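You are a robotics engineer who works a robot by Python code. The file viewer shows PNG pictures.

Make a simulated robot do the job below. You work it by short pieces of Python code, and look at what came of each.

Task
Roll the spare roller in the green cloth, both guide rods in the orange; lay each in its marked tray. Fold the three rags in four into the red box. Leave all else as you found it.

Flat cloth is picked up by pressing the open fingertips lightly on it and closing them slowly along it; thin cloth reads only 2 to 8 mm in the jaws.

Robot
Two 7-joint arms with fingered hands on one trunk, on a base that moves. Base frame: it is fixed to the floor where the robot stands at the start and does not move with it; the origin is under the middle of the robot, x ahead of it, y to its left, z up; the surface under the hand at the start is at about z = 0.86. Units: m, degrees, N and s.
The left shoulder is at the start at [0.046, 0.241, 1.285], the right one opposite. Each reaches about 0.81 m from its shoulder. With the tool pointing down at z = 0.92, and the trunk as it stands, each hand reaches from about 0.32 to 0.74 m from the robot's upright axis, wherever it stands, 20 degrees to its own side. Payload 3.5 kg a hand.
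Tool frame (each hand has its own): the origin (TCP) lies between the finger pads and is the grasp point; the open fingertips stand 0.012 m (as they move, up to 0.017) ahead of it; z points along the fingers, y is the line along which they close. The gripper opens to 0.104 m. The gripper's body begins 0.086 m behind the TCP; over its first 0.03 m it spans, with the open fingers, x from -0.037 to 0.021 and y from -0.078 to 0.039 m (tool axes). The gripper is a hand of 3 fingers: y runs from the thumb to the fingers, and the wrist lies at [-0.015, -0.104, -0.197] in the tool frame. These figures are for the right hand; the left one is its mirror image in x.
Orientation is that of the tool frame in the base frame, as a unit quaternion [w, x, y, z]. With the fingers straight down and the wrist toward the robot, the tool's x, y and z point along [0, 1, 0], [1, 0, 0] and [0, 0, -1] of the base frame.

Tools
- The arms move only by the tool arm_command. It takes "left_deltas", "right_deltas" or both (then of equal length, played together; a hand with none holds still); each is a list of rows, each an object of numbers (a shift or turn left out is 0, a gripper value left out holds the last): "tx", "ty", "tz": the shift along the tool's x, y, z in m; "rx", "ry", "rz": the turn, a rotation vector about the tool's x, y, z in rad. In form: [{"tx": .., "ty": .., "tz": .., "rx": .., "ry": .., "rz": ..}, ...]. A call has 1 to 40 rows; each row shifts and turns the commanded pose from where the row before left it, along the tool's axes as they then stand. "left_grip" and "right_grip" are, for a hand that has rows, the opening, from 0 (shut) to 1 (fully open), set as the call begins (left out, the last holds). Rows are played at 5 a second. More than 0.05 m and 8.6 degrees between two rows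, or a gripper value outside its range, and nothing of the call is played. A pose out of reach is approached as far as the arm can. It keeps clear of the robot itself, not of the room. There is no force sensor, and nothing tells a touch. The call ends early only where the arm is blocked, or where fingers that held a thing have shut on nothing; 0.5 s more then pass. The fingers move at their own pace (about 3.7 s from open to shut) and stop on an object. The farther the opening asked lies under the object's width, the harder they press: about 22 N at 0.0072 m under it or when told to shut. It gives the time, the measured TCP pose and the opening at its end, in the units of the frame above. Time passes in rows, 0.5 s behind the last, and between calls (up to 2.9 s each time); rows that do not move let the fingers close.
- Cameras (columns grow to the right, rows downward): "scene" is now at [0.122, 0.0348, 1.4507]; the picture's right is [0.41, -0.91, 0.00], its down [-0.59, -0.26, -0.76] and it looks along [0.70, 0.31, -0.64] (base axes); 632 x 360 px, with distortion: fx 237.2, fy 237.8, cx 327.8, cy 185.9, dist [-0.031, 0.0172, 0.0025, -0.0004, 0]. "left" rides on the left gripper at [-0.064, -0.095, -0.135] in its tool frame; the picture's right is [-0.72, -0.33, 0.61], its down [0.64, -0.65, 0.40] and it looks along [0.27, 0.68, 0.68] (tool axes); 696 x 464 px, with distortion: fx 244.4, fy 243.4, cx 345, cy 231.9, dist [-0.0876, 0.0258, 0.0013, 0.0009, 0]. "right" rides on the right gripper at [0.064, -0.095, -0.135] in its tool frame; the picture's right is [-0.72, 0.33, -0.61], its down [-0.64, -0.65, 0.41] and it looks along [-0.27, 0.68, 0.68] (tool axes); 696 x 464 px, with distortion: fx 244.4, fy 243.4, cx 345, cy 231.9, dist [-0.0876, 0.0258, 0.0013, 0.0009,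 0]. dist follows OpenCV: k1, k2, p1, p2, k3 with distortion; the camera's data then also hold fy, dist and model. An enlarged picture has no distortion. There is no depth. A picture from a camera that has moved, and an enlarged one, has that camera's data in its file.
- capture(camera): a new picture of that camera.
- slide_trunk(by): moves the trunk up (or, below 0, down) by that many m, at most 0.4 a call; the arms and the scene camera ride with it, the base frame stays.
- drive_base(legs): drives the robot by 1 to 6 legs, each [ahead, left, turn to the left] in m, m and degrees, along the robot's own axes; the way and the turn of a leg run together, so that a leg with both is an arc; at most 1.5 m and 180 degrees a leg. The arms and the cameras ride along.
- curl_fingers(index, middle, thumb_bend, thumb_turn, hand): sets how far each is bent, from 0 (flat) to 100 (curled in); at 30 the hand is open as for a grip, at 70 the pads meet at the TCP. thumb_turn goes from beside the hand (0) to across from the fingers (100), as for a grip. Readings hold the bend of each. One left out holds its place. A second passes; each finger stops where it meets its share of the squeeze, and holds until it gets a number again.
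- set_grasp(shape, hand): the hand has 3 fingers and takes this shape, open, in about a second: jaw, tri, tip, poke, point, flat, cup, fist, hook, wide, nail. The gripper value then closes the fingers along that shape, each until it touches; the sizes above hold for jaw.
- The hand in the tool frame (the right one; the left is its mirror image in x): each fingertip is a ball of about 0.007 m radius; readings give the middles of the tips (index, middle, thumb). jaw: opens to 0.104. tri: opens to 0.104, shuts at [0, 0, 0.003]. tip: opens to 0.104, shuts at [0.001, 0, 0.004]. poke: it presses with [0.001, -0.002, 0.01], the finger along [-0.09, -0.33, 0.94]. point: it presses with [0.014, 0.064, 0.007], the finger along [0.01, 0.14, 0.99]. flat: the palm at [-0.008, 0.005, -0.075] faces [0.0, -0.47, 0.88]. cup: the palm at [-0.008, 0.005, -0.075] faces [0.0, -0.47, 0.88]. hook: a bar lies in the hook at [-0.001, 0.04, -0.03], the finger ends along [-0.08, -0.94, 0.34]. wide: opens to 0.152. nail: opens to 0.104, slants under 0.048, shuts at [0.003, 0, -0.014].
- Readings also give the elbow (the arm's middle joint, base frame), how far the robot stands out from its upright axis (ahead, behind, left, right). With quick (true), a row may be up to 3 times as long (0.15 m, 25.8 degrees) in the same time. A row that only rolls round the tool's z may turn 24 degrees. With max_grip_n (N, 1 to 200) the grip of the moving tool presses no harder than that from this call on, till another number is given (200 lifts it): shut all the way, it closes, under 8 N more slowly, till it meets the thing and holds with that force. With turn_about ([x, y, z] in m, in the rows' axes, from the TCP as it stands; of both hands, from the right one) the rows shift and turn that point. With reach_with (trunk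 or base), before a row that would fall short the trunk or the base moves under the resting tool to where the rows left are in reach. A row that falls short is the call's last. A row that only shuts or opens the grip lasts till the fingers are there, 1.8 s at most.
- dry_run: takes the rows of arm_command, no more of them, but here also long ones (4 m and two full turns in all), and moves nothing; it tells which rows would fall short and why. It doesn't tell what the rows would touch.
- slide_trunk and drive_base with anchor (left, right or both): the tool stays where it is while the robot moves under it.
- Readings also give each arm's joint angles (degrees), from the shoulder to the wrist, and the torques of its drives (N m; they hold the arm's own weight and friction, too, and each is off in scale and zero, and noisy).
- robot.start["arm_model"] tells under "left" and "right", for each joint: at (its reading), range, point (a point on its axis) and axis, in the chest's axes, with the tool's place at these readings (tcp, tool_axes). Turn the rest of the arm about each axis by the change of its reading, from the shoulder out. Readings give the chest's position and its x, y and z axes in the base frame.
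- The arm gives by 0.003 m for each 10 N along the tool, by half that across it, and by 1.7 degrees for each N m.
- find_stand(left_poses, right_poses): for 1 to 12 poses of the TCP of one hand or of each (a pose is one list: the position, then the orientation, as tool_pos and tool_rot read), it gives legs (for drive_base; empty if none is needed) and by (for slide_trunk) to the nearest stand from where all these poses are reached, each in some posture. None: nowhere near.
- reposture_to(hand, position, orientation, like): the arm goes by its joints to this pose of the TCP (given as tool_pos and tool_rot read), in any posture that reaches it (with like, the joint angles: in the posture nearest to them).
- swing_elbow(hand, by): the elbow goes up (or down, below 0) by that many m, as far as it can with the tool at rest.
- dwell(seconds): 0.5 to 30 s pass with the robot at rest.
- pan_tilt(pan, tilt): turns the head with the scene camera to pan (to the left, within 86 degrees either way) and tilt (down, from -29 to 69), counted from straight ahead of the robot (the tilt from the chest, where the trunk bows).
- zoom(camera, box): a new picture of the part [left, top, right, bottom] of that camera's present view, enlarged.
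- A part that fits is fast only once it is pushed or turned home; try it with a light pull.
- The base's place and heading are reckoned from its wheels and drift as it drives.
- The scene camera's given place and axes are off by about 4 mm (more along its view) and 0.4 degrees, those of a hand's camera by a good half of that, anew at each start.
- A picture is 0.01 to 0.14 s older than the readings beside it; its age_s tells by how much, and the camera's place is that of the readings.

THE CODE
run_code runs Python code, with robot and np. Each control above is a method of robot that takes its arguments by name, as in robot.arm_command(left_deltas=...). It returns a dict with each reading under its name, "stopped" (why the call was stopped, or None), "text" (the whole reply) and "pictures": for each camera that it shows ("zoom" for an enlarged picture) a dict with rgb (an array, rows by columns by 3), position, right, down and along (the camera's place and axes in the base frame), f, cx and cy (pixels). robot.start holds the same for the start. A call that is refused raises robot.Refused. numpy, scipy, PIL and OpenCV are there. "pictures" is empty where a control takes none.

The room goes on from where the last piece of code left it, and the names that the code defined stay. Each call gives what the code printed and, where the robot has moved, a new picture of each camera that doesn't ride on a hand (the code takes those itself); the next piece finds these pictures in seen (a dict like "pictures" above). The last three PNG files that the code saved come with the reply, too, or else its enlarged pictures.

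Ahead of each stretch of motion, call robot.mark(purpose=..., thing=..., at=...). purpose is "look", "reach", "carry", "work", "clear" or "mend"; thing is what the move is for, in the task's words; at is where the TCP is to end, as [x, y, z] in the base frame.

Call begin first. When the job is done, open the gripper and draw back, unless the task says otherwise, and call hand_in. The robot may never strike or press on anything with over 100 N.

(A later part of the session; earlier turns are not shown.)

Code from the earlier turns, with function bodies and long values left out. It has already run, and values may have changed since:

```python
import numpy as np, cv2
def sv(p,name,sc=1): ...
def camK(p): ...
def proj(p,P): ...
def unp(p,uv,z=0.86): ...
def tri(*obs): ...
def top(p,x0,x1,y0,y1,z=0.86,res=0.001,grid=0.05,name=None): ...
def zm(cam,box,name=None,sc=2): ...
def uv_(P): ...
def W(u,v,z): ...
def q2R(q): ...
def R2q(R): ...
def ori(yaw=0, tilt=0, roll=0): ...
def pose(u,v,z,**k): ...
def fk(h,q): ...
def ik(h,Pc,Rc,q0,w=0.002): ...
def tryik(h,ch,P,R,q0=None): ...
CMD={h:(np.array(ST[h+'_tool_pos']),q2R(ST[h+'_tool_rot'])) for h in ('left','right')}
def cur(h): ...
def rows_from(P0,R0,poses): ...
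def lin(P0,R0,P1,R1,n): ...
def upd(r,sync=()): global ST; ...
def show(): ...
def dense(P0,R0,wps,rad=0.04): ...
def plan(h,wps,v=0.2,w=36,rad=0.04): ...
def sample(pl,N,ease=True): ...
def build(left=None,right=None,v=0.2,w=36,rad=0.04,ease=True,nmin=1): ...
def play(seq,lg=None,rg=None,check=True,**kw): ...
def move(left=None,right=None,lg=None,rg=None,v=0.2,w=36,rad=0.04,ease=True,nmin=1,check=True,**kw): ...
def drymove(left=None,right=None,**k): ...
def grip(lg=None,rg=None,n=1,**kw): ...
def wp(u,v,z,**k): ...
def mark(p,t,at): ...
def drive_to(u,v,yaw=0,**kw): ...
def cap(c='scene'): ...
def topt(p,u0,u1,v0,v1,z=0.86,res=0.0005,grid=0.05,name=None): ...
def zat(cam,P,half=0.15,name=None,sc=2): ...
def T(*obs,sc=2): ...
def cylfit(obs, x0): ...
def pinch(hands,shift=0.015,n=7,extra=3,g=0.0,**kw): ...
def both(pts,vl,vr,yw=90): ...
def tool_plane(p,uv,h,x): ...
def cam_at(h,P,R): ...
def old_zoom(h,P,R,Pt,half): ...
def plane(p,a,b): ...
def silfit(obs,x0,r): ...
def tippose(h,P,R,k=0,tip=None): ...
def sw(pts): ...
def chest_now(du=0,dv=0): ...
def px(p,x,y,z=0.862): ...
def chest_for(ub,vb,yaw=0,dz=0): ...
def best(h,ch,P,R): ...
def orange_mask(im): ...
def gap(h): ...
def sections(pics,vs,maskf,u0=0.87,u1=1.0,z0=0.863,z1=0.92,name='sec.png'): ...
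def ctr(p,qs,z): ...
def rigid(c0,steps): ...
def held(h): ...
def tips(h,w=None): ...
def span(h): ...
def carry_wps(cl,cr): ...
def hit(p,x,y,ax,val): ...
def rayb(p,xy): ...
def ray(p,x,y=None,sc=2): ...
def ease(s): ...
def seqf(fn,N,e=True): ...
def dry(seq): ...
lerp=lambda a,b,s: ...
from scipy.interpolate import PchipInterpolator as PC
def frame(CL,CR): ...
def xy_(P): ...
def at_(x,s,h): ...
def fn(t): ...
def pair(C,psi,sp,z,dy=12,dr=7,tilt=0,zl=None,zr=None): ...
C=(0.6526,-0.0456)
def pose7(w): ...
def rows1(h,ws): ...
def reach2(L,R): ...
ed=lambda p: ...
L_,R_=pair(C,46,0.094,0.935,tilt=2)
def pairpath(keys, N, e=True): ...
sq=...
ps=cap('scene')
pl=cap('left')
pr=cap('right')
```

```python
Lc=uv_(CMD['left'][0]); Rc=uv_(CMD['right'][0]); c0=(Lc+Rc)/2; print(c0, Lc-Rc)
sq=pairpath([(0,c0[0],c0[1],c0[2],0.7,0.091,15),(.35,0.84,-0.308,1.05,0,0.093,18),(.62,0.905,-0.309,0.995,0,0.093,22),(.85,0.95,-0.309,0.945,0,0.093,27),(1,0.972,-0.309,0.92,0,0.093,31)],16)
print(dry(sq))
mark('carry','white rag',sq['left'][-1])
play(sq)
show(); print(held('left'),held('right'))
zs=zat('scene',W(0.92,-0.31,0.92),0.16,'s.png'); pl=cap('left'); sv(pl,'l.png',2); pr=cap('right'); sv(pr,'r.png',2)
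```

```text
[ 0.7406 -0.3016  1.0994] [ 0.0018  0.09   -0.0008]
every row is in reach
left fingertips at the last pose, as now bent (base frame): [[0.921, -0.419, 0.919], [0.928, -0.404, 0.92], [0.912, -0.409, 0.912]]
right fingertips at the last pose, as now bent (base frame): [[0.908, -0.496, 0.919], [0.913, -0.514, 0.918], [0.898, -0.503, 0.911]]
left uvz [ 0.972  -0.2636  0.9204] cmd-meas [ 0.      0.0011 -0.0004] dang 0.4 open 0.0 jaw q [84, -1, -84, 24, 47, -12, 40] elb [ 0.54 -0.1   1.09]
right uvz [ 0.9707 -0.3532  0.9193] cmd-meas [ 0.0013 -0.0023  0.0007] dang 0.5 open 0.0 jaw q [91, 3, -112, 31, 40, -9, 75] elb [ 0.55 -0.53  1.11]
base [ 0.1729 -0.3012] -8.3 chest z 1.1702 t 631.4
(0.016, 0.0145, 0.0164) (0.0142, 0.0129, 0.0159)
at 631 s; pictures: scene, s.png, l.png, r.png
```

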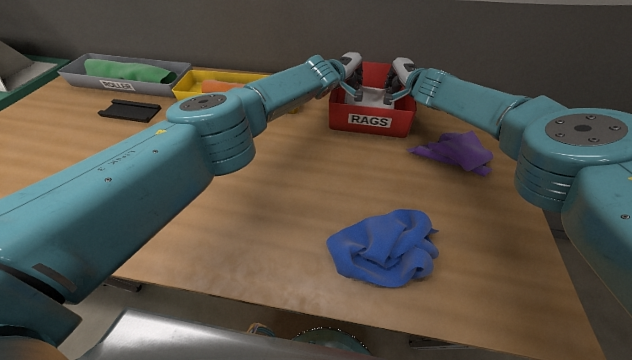

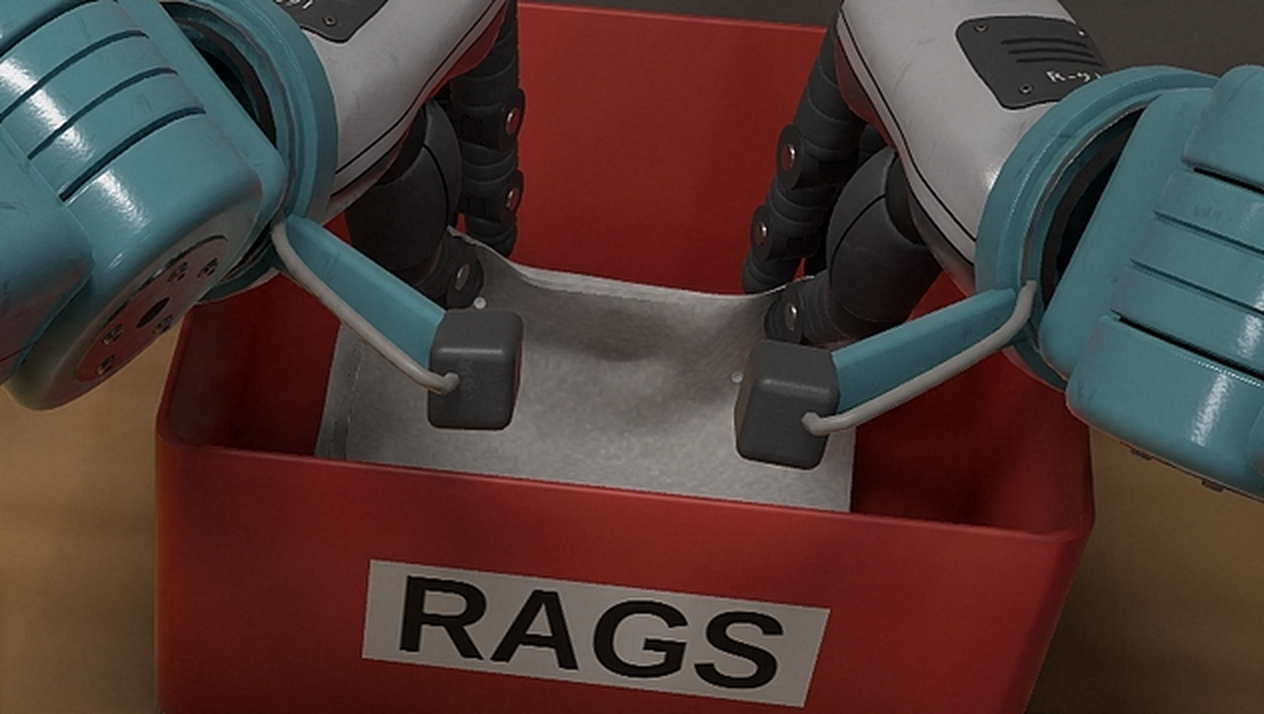

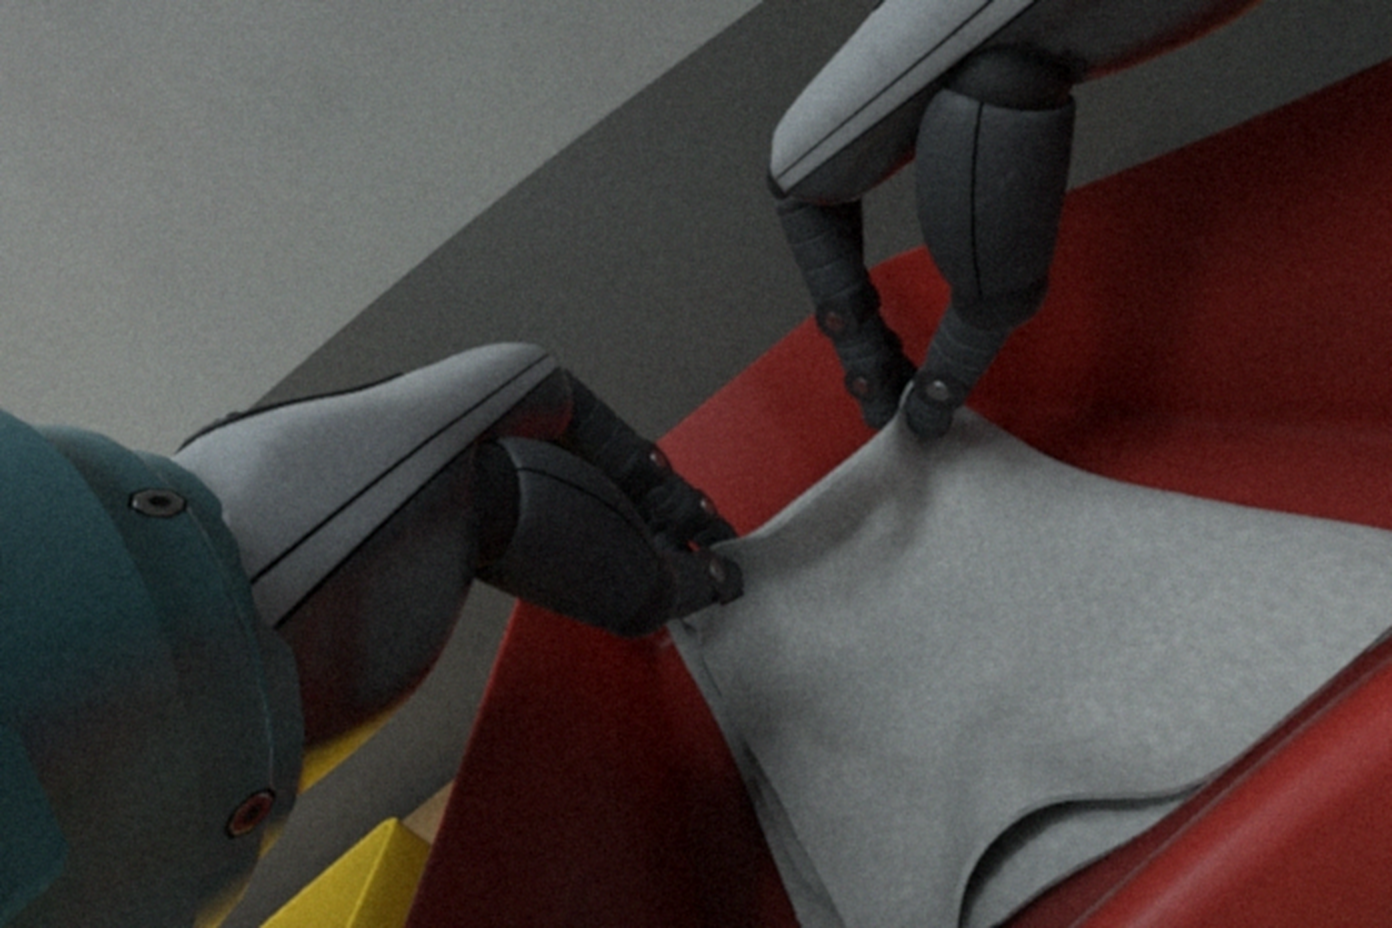

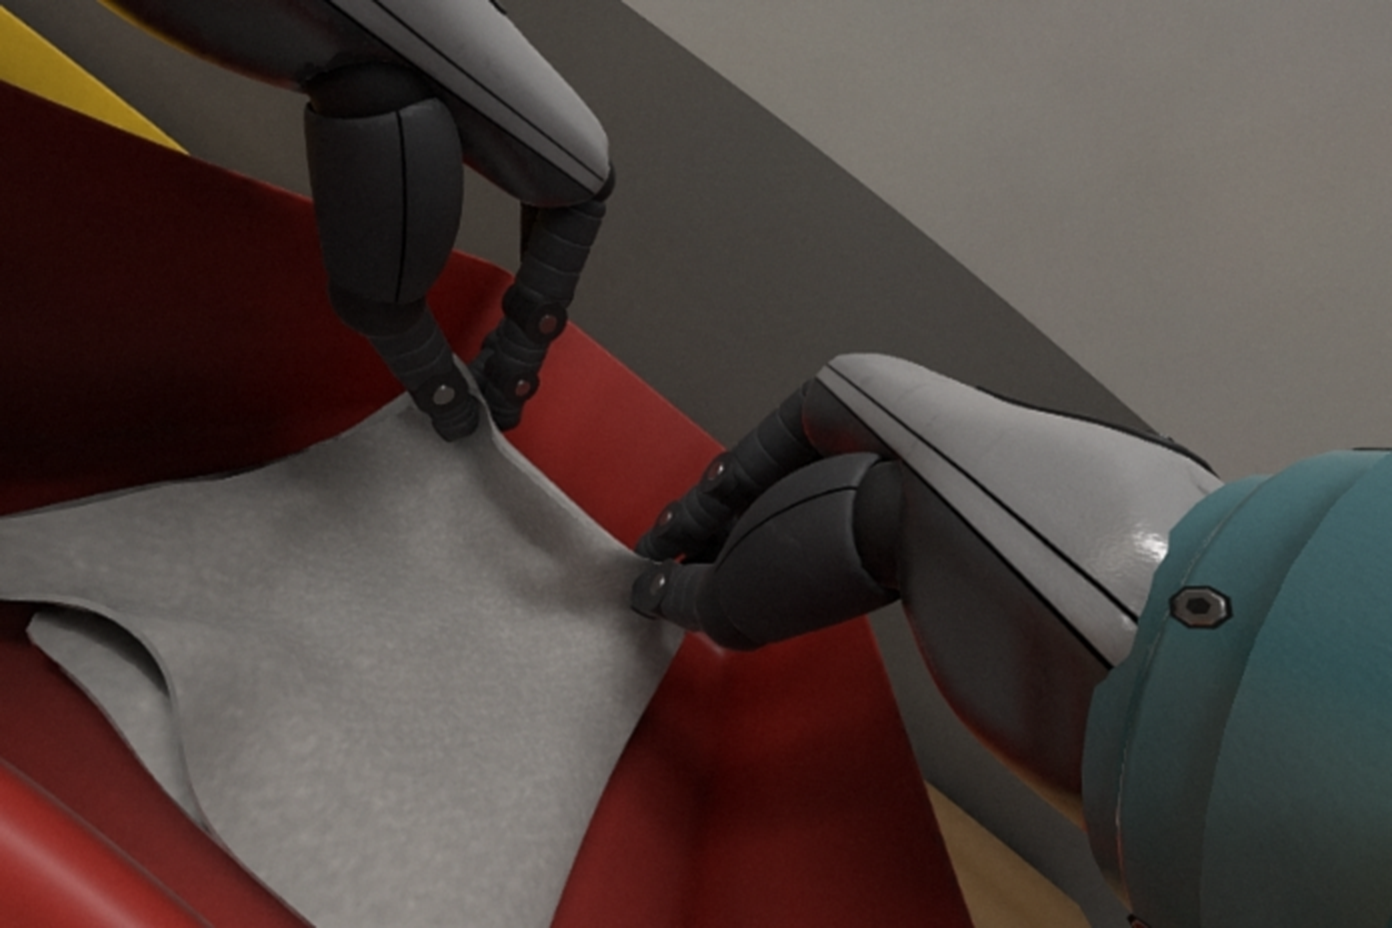

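```python
T((pl,(1200,785)),(pr,(208,828)))
T((pl,(975,870)),(pr,(95,605)))
T((pl,(1030,800)),(pr,(150,655)))
for h in ('left','right'): print(uv_(cap(h)['position']))
```

```text
[ 0.8627 -0.3129  0.8706] [0.0018, 0.0018]
[ 0.8652 -0.2718  0.8893] [0.0011, 0.0011]
[ 0.8646 -0.2869  0.8926] [0.0023, 0.0023]
[ 0.8113 -0.2771  0.992 ]
[ 0.8102 -0.3402  0.9947]
at 631 s; pictures: none, as the robot has not moved
```

```python
mark('clear','white rag',W(0.86,-0.26,1.06))
grip(lg=0.3,rg=0.3,n=6)
pl=cap('left'); sv(pl,'l.png',2); pr=cap('right'); sv(pr,'r.png',2)
```

```text
at 633 s; pictures: scene, l.png, r.png
```

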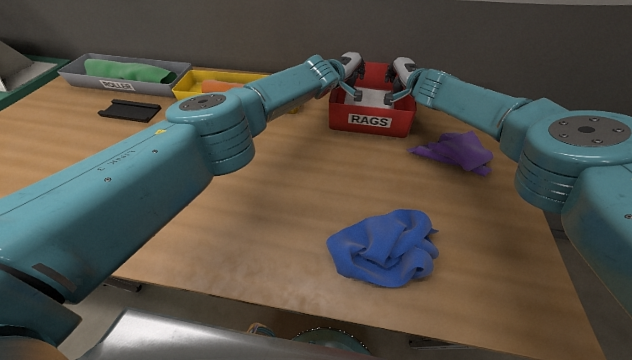

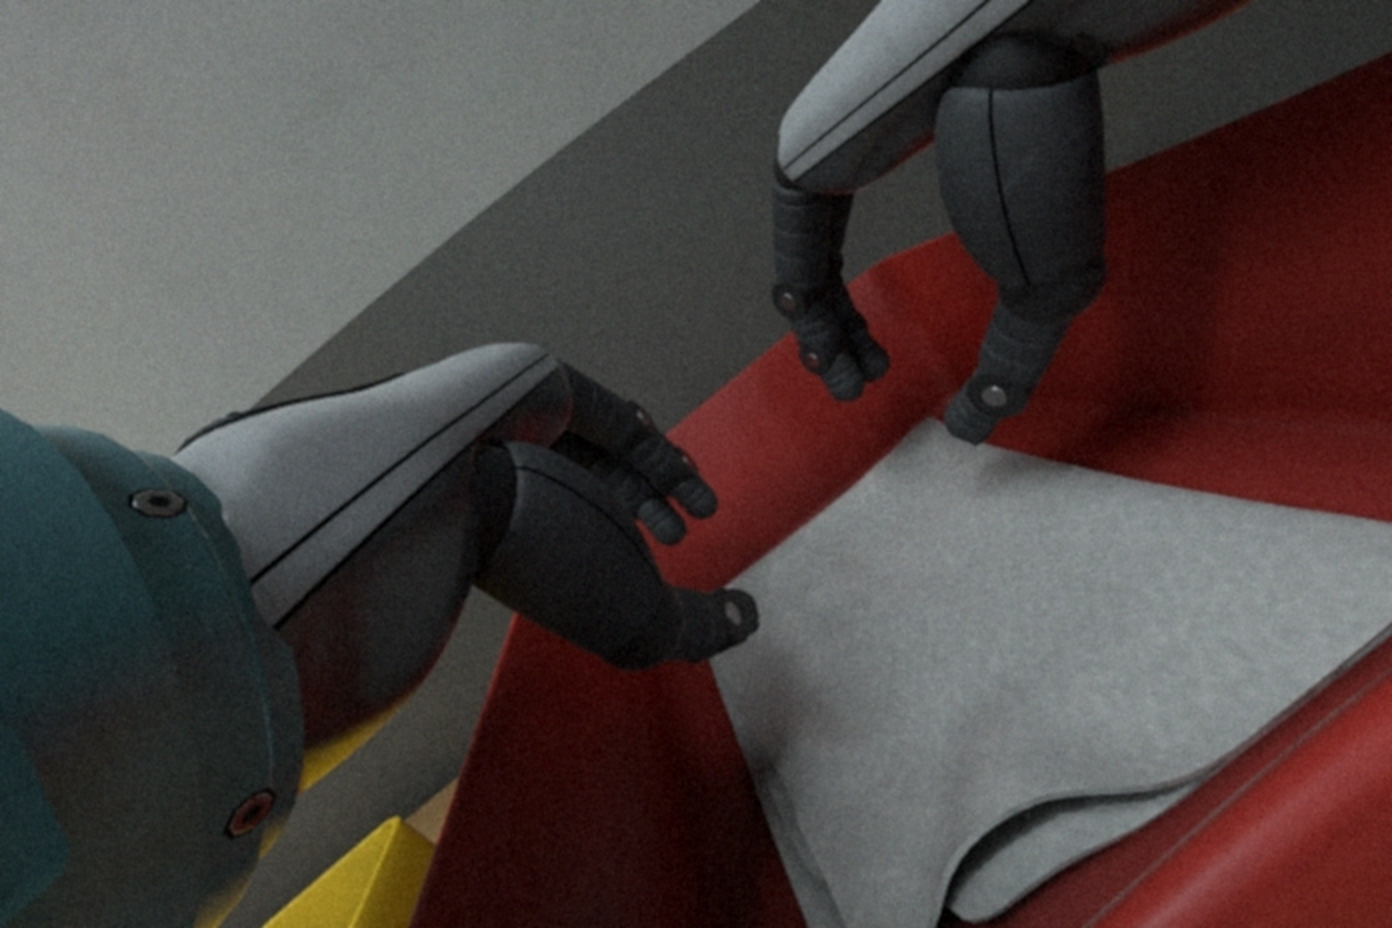

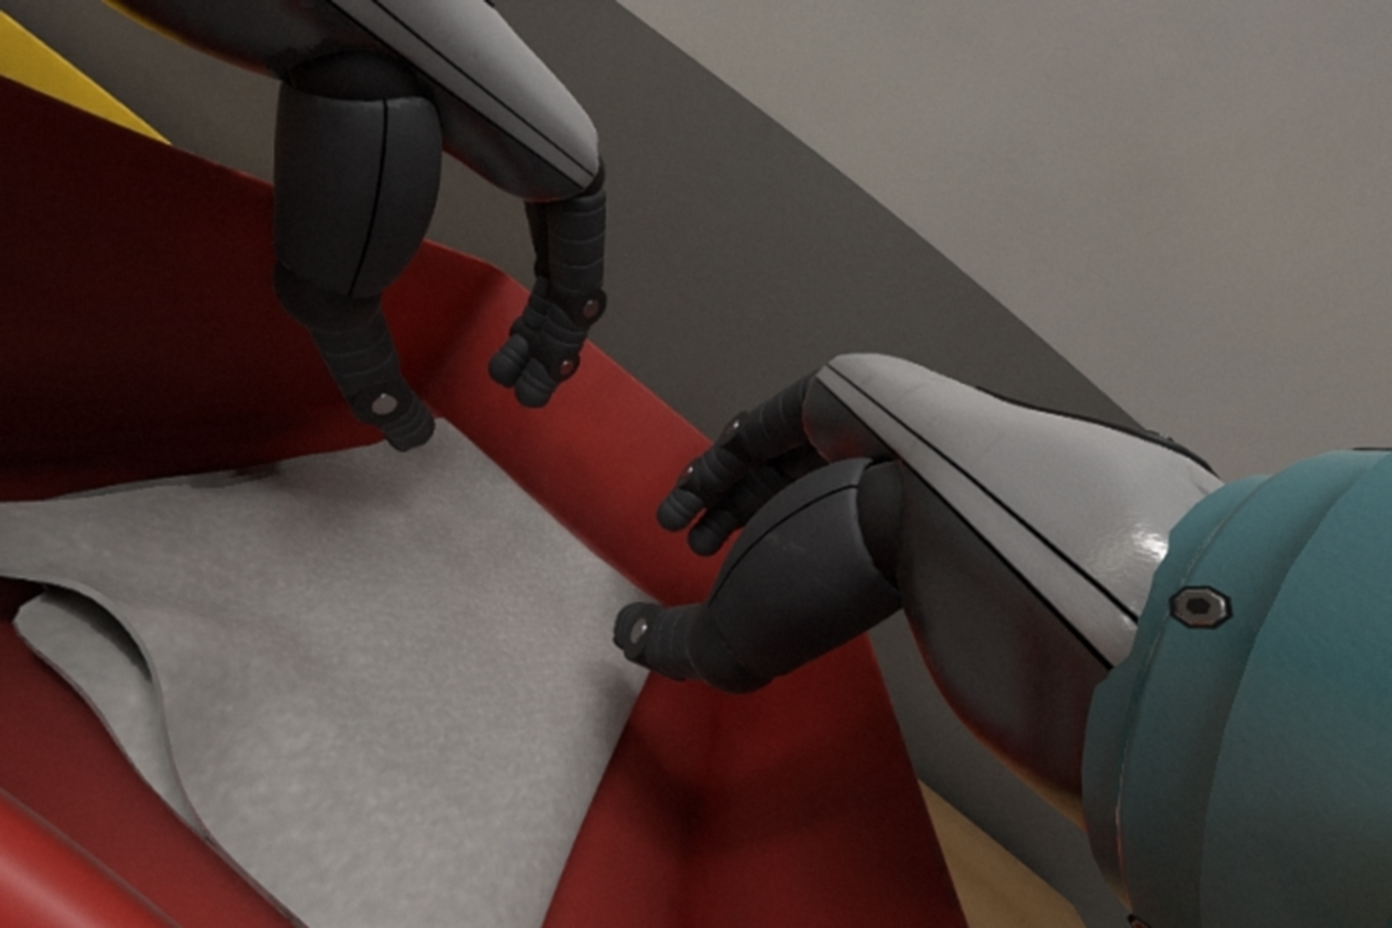

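```python
bA=zat('scene',W(0.52,-0.38,0.88),0.15,'b.png')
topt(bA,0.40,0.66,-0.54,-0.22,z=0.87,res=0.00033,name='t.png')
pA=zat('scene',W(0.79,-0.52,0.88),0.15,'p.png')
print(uv_(bA['position']))
```

```text
[ 0.3243 -0.2909  1.3119]
at 633 s; pictures: b.png, t.png, p.png
```

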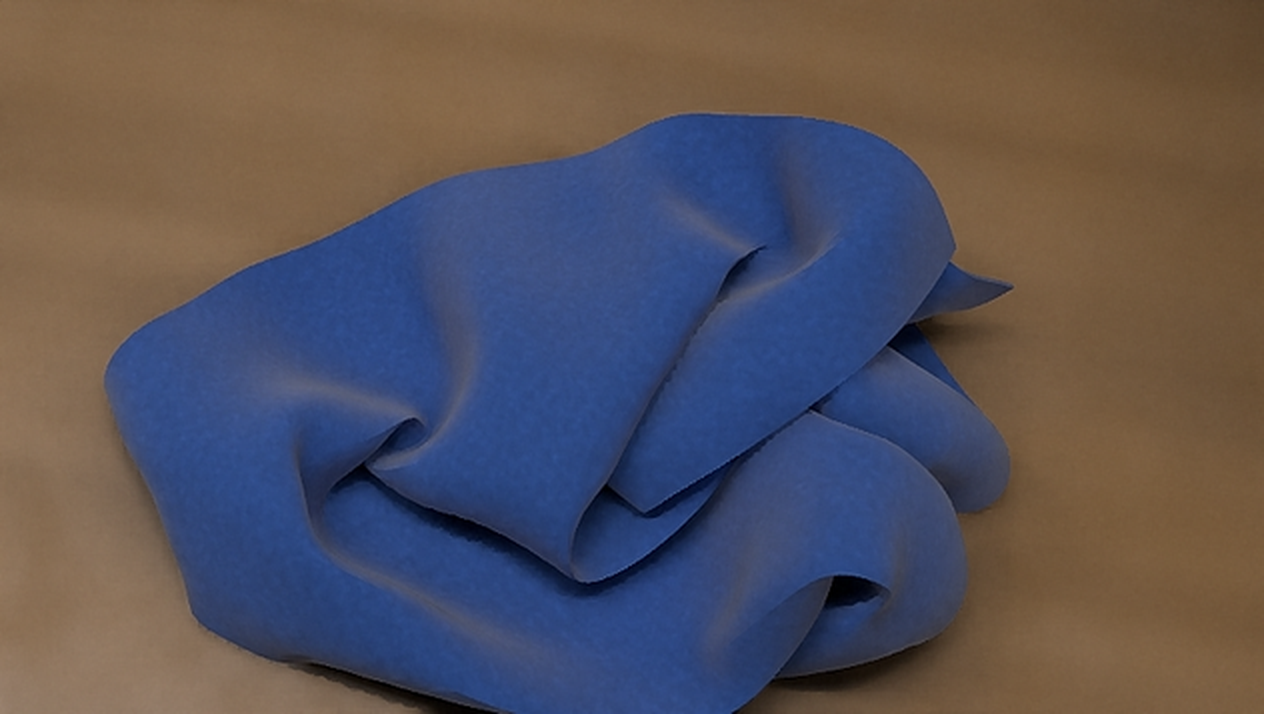

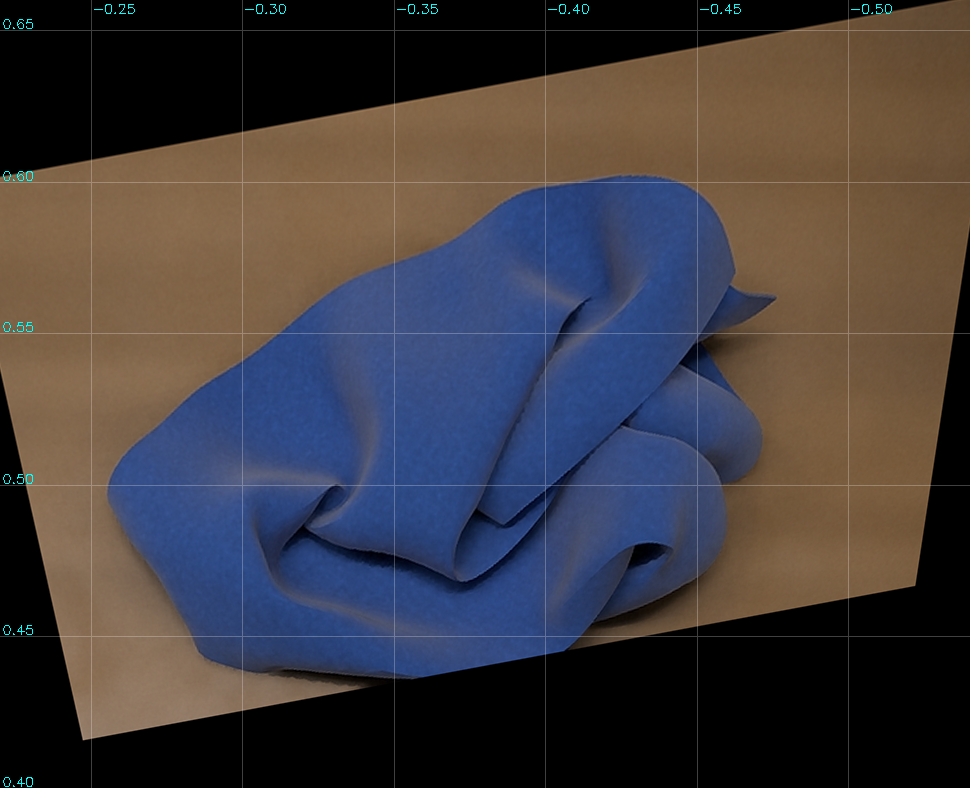

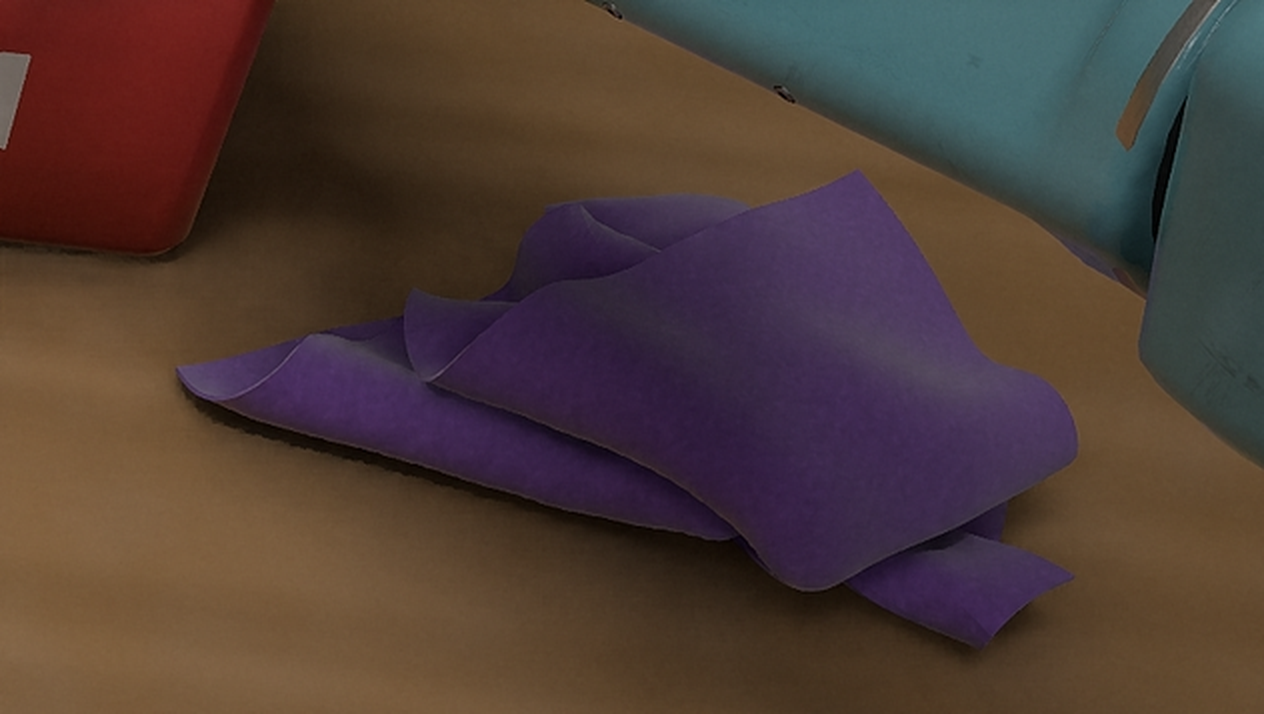

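```python
a,b=pair((0.935,-0.309),0,0.10,1.0,tilt=26)
L2=wp(0.80,-0.20,1.05,yaw=-20,roll=-30,tilt=12); L3=wp(0.70,-0.14,1.03,yaw=-30,roll=-65)
R2=wp(0.76,-0.45,1.04,yaw=35,roll=5,tilt=15); R3=wp(0.565,-0.535,0.95,yaw=65,tilt=15)
print(drymove(left=[a,L2,L3],right=[b,R2,R3]))
mark('reach','blue rag',R3)
move(left=[a,L2,L3],right=[b,R2,R3],v=0.22,rad=0.03)
show()
bB=zat('right',W(0.55,-0.465,0.875),0.08,'r.png'); bS=zat('scene',W(0.55,-0.465,0.875),0.08,'s.png')
zb=zat('scene',W(0.93,-0.31,0.9),0.16,'box.png')
```

```text
every row is in reach
left fingertips at the last pose, as now bent (base frame): [[0.684, -0.267, 1.034], [0.688, -0.261, 1.018], [0.649, -0.235, 1.029]]
right fingertips at the last pose, as now bent (base frame): [[0.482, -0.594, 0.953], [0.496, -0.603, 0.953], [0.462, -0.635, 0.941]]
left uvz [ 0.7003 -0.1396  1.0307] cmd-meas [-0.0003 -0.0004 -0.0007] dang 0.3 open 0.0317 jaw q [71, 51, -58, 80, 135, -62, 2] elb [0.44 0.16 1.08]
right uvz [ 0.5643 -0.5345  0.9504] cmd-meas [ 0.0007 -0.0005 -0.0004] dang 0.2 open 0.033 jaw q [117, 87, -120, 129, 114, -34, -40] elb [ 0.29 -0.84  1.17]
base [ 0.1729 -0.3012] -8.3 chest z 1.1698 t 636.8
at 637 s; pictures: scene, r.png, s.png, box.png
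```

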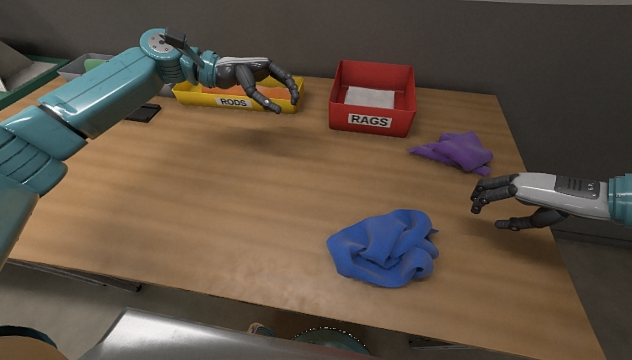

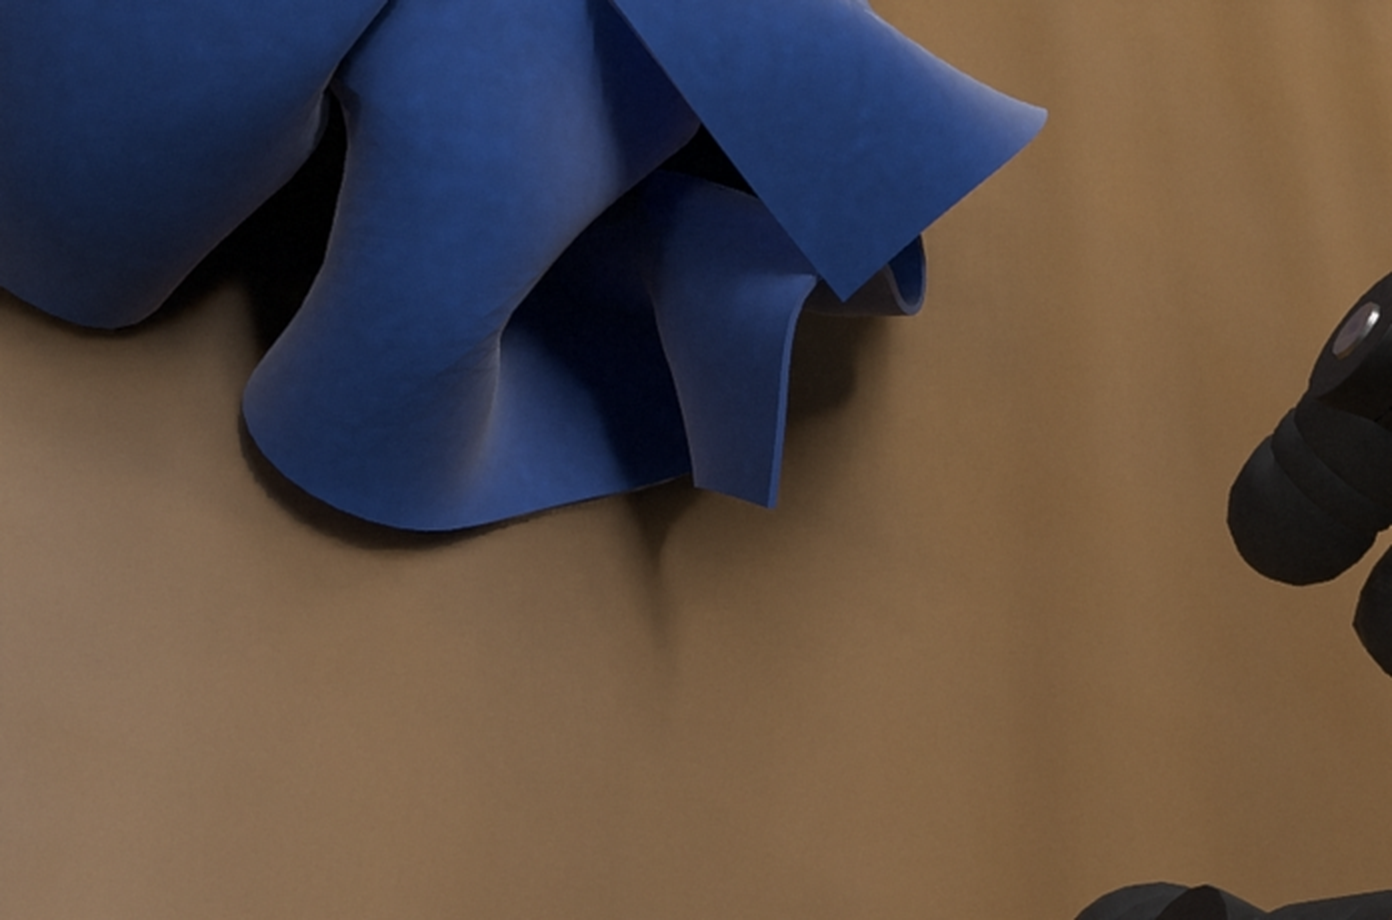

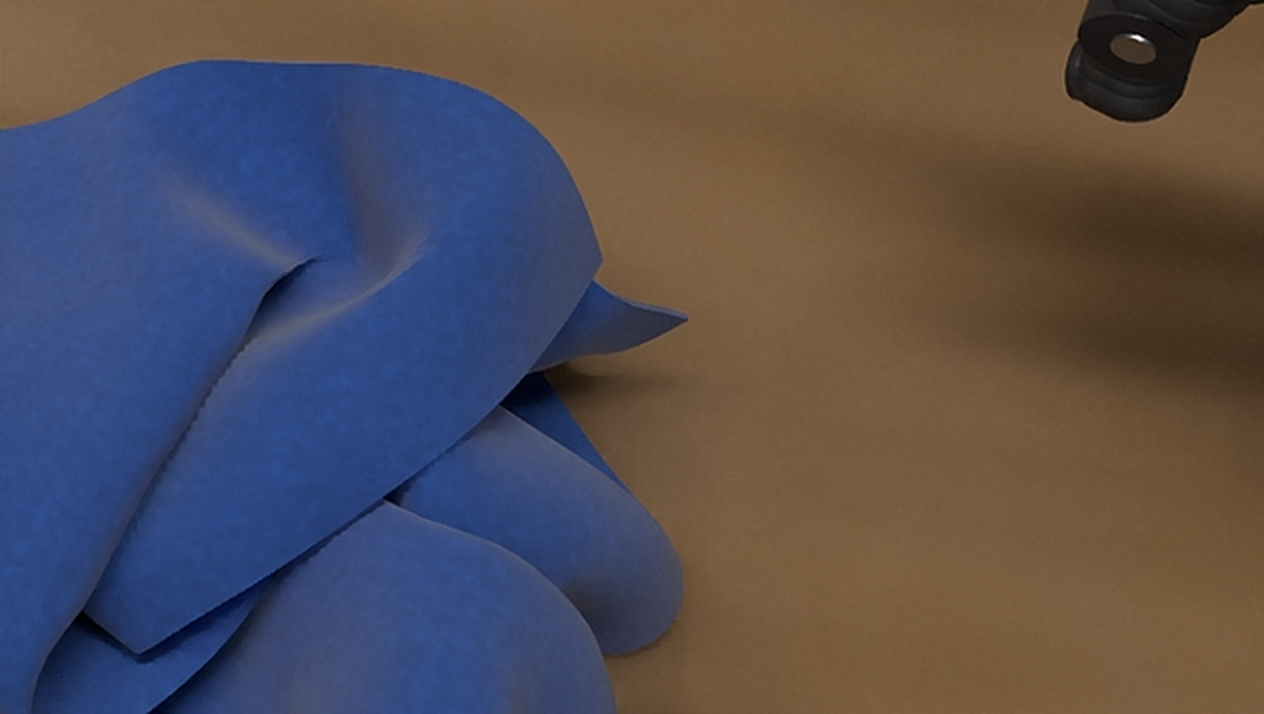

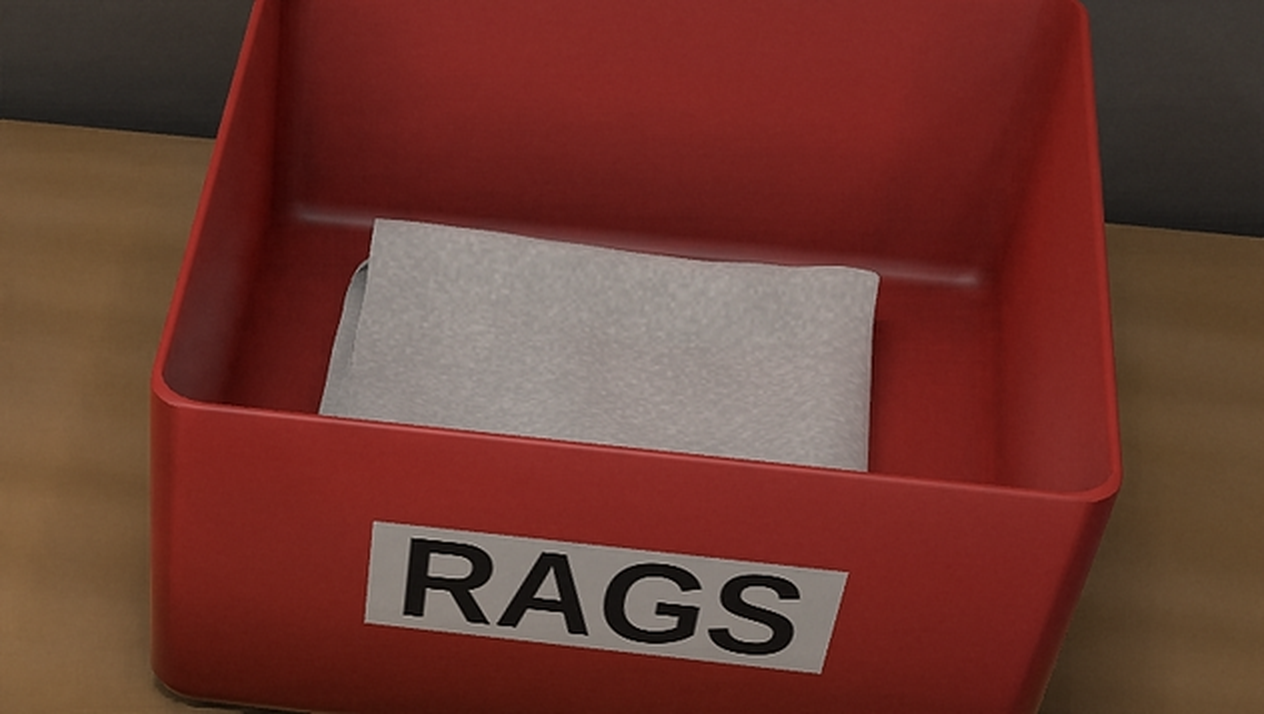

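```python
print('K'); K=T((bB,(845,300)),(bS,(601,260)))
print('M'); M=T((bB,(773,507)),(bS,(688,319)))
print('M kink'); T((bB,(695,485)),(bS,(620,352)))
def epi(pa,xy,pb,zs): 
    return [(z,(proj(pb,W(*hit(pa,*xy,2,z)))[0]*2).round().tolist(),hit(pa,*xy,2,z).round(3).tolist()) for z in zs]
for xy in [(1047,113),(700,120),(610,0),(870,10),(810,278),(695,485)]:
    print(xy,epi(bB,xy,bS,(0.865,0.875,0.885,0.895,0.905)))
print(uv_(bB['position']))
bB2=zat('right',W(0.53,-0.42,0.875),0.15,'r.png')
bL=zat('left',W(0.55,-0.42,0.875),0.12,'l.png')
```

```text
K
[ 0.5549 -0.4523  0.8958] [0.0007, 0.0007]
M
[ 0.5558 -0.4723  0.879 ] [0.0007, 0.0007]
M kink
[ 0.5517 -0.4644  0.8693] [0.0016, 0.0016]
(1047, 113) [(0.865, [-6.0, -35.0], [0.614, -0.358, 0.865]), (0.875, [78.0, -13.0], [0.605, -0.371, 0.875]), (0.885, [167.0, 10.0], [0.597, -0.385, 0.885]), (0.895, [261.0, 34.0], [0.589, -0.399, 0.895]), (0.905, [361.0, 60.0], [0.58, -0.412, 0.905])]
(700, 120) [(0.865, [207.0, 317.0], [0.549, -0.397, 0.865]), (0.875, [292.0, 331.0], [0.544, -0.409, 0.875]), (0.885, [382.0, 346.0], [0.539, -0.421, 0.885]), (0.895, [476.0, 362.0], [0.534, -0.432, 0.895]), (0.905, [576.0, 378.0], [0.529, -0.444, 0.905])]
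(610, 0) [(0.865, [109.0, 382.0], [0.534, -0.381, 0.865]), (0.875, [198.0, 395.0], [0.53, -0.394, 0.875]), (0.885, [291.0, 408.0], [0.526, -0.406, 0.885]), (0.895, [390.0, 422.0], [0.522, -0.419, 0.895]), (0.905, [494.0, 436.0], [0.517, -0.431, 0.905])]
(870, 10) [(0.865, [-36.0, 130.0], [0.578, -0.354, 0.865]), (0.875, [52.0, 149.0], [0.572, -0.368, 0.875]), (0.885, [145.0, 168.0], [0.565, -0.382, 0.885]), (0.895, [243.0, 189.0], [0.558, -0.396, 0.895]), (0.905, [347.0, 211.0], [0.552, -0.41, 0.905])]
(810, 278) [(0.865, [335.0, 242.0], [0.568, -0.419, 0.865]), (0.875, [415.0, 258.0], [0.562, -0.43, 0.875]), (0.885, [500.0, 275.0], [0.556, -0.44, 0.885]), (0.895, [589.0, 292.0], [0.55, -0.451, 0.895]), (0.905, [684.0, 311.0], [0.544, -0.461, 0.905])]
(695, 485) [(0.865, [591.0, 366.0], [0.552, -0.461, 0.865]), (0.875, [666.0, 379.0], [0.547, -0.47, 0.875]), (0.885, [746.0, 393.0], [0.542, -0.478, 0.885]), (0.895, [829.0, 407.0], [0.537, -0.486, 0.895]), (0.905, [918.0, 422.0], [0.532, -0.495, 0.905])]
[ 0.4522 -0.6219  1.0582]
at 637 s; pictures: r.png, l.png
```

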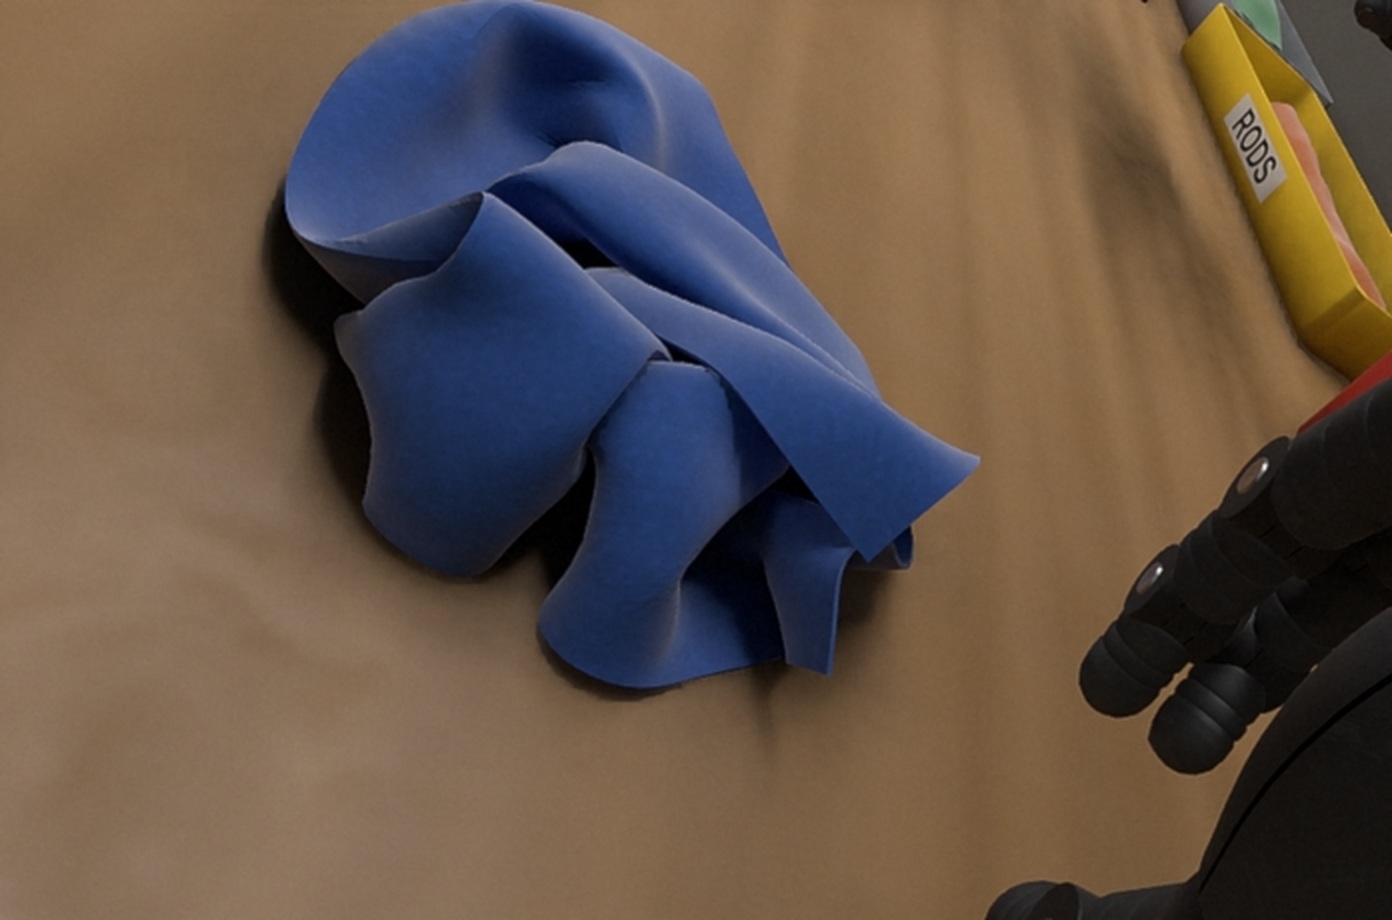

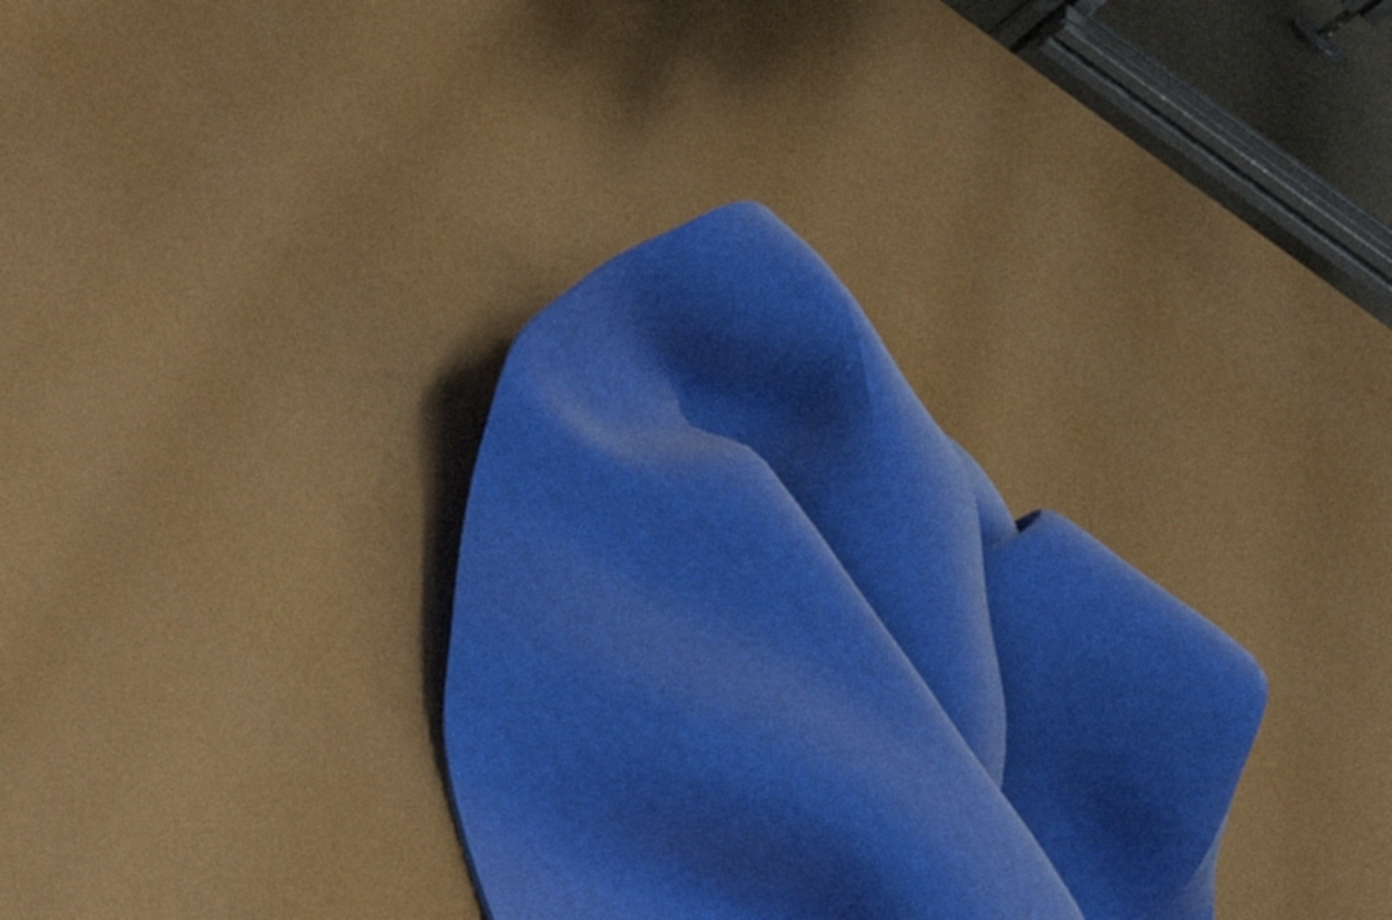

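```python
k1=zat('right',K+np.array([0,0.015,0.005]),0.04,'r.png'); k2=zat('scene',W(0.52,-0.42,0.9),0.07,'s.png')
print(T((bB,(1047,113)),(bL,(750,202))), (proj(bS,T((bB,(1047,113)),(bL,(750,202))))*2))
```

```text
[ 0.5698 -0.4321  0.9194] [0.0014, 0.0014]
[ 0.5698 -0.4321  0.9194] [0.0014, 0.0014]
[ 0.49519916 -0.51592344  0.9194479 ] [[516.5784242   92.66433981]]
at 637 s; pictures: r.png, s.png
```

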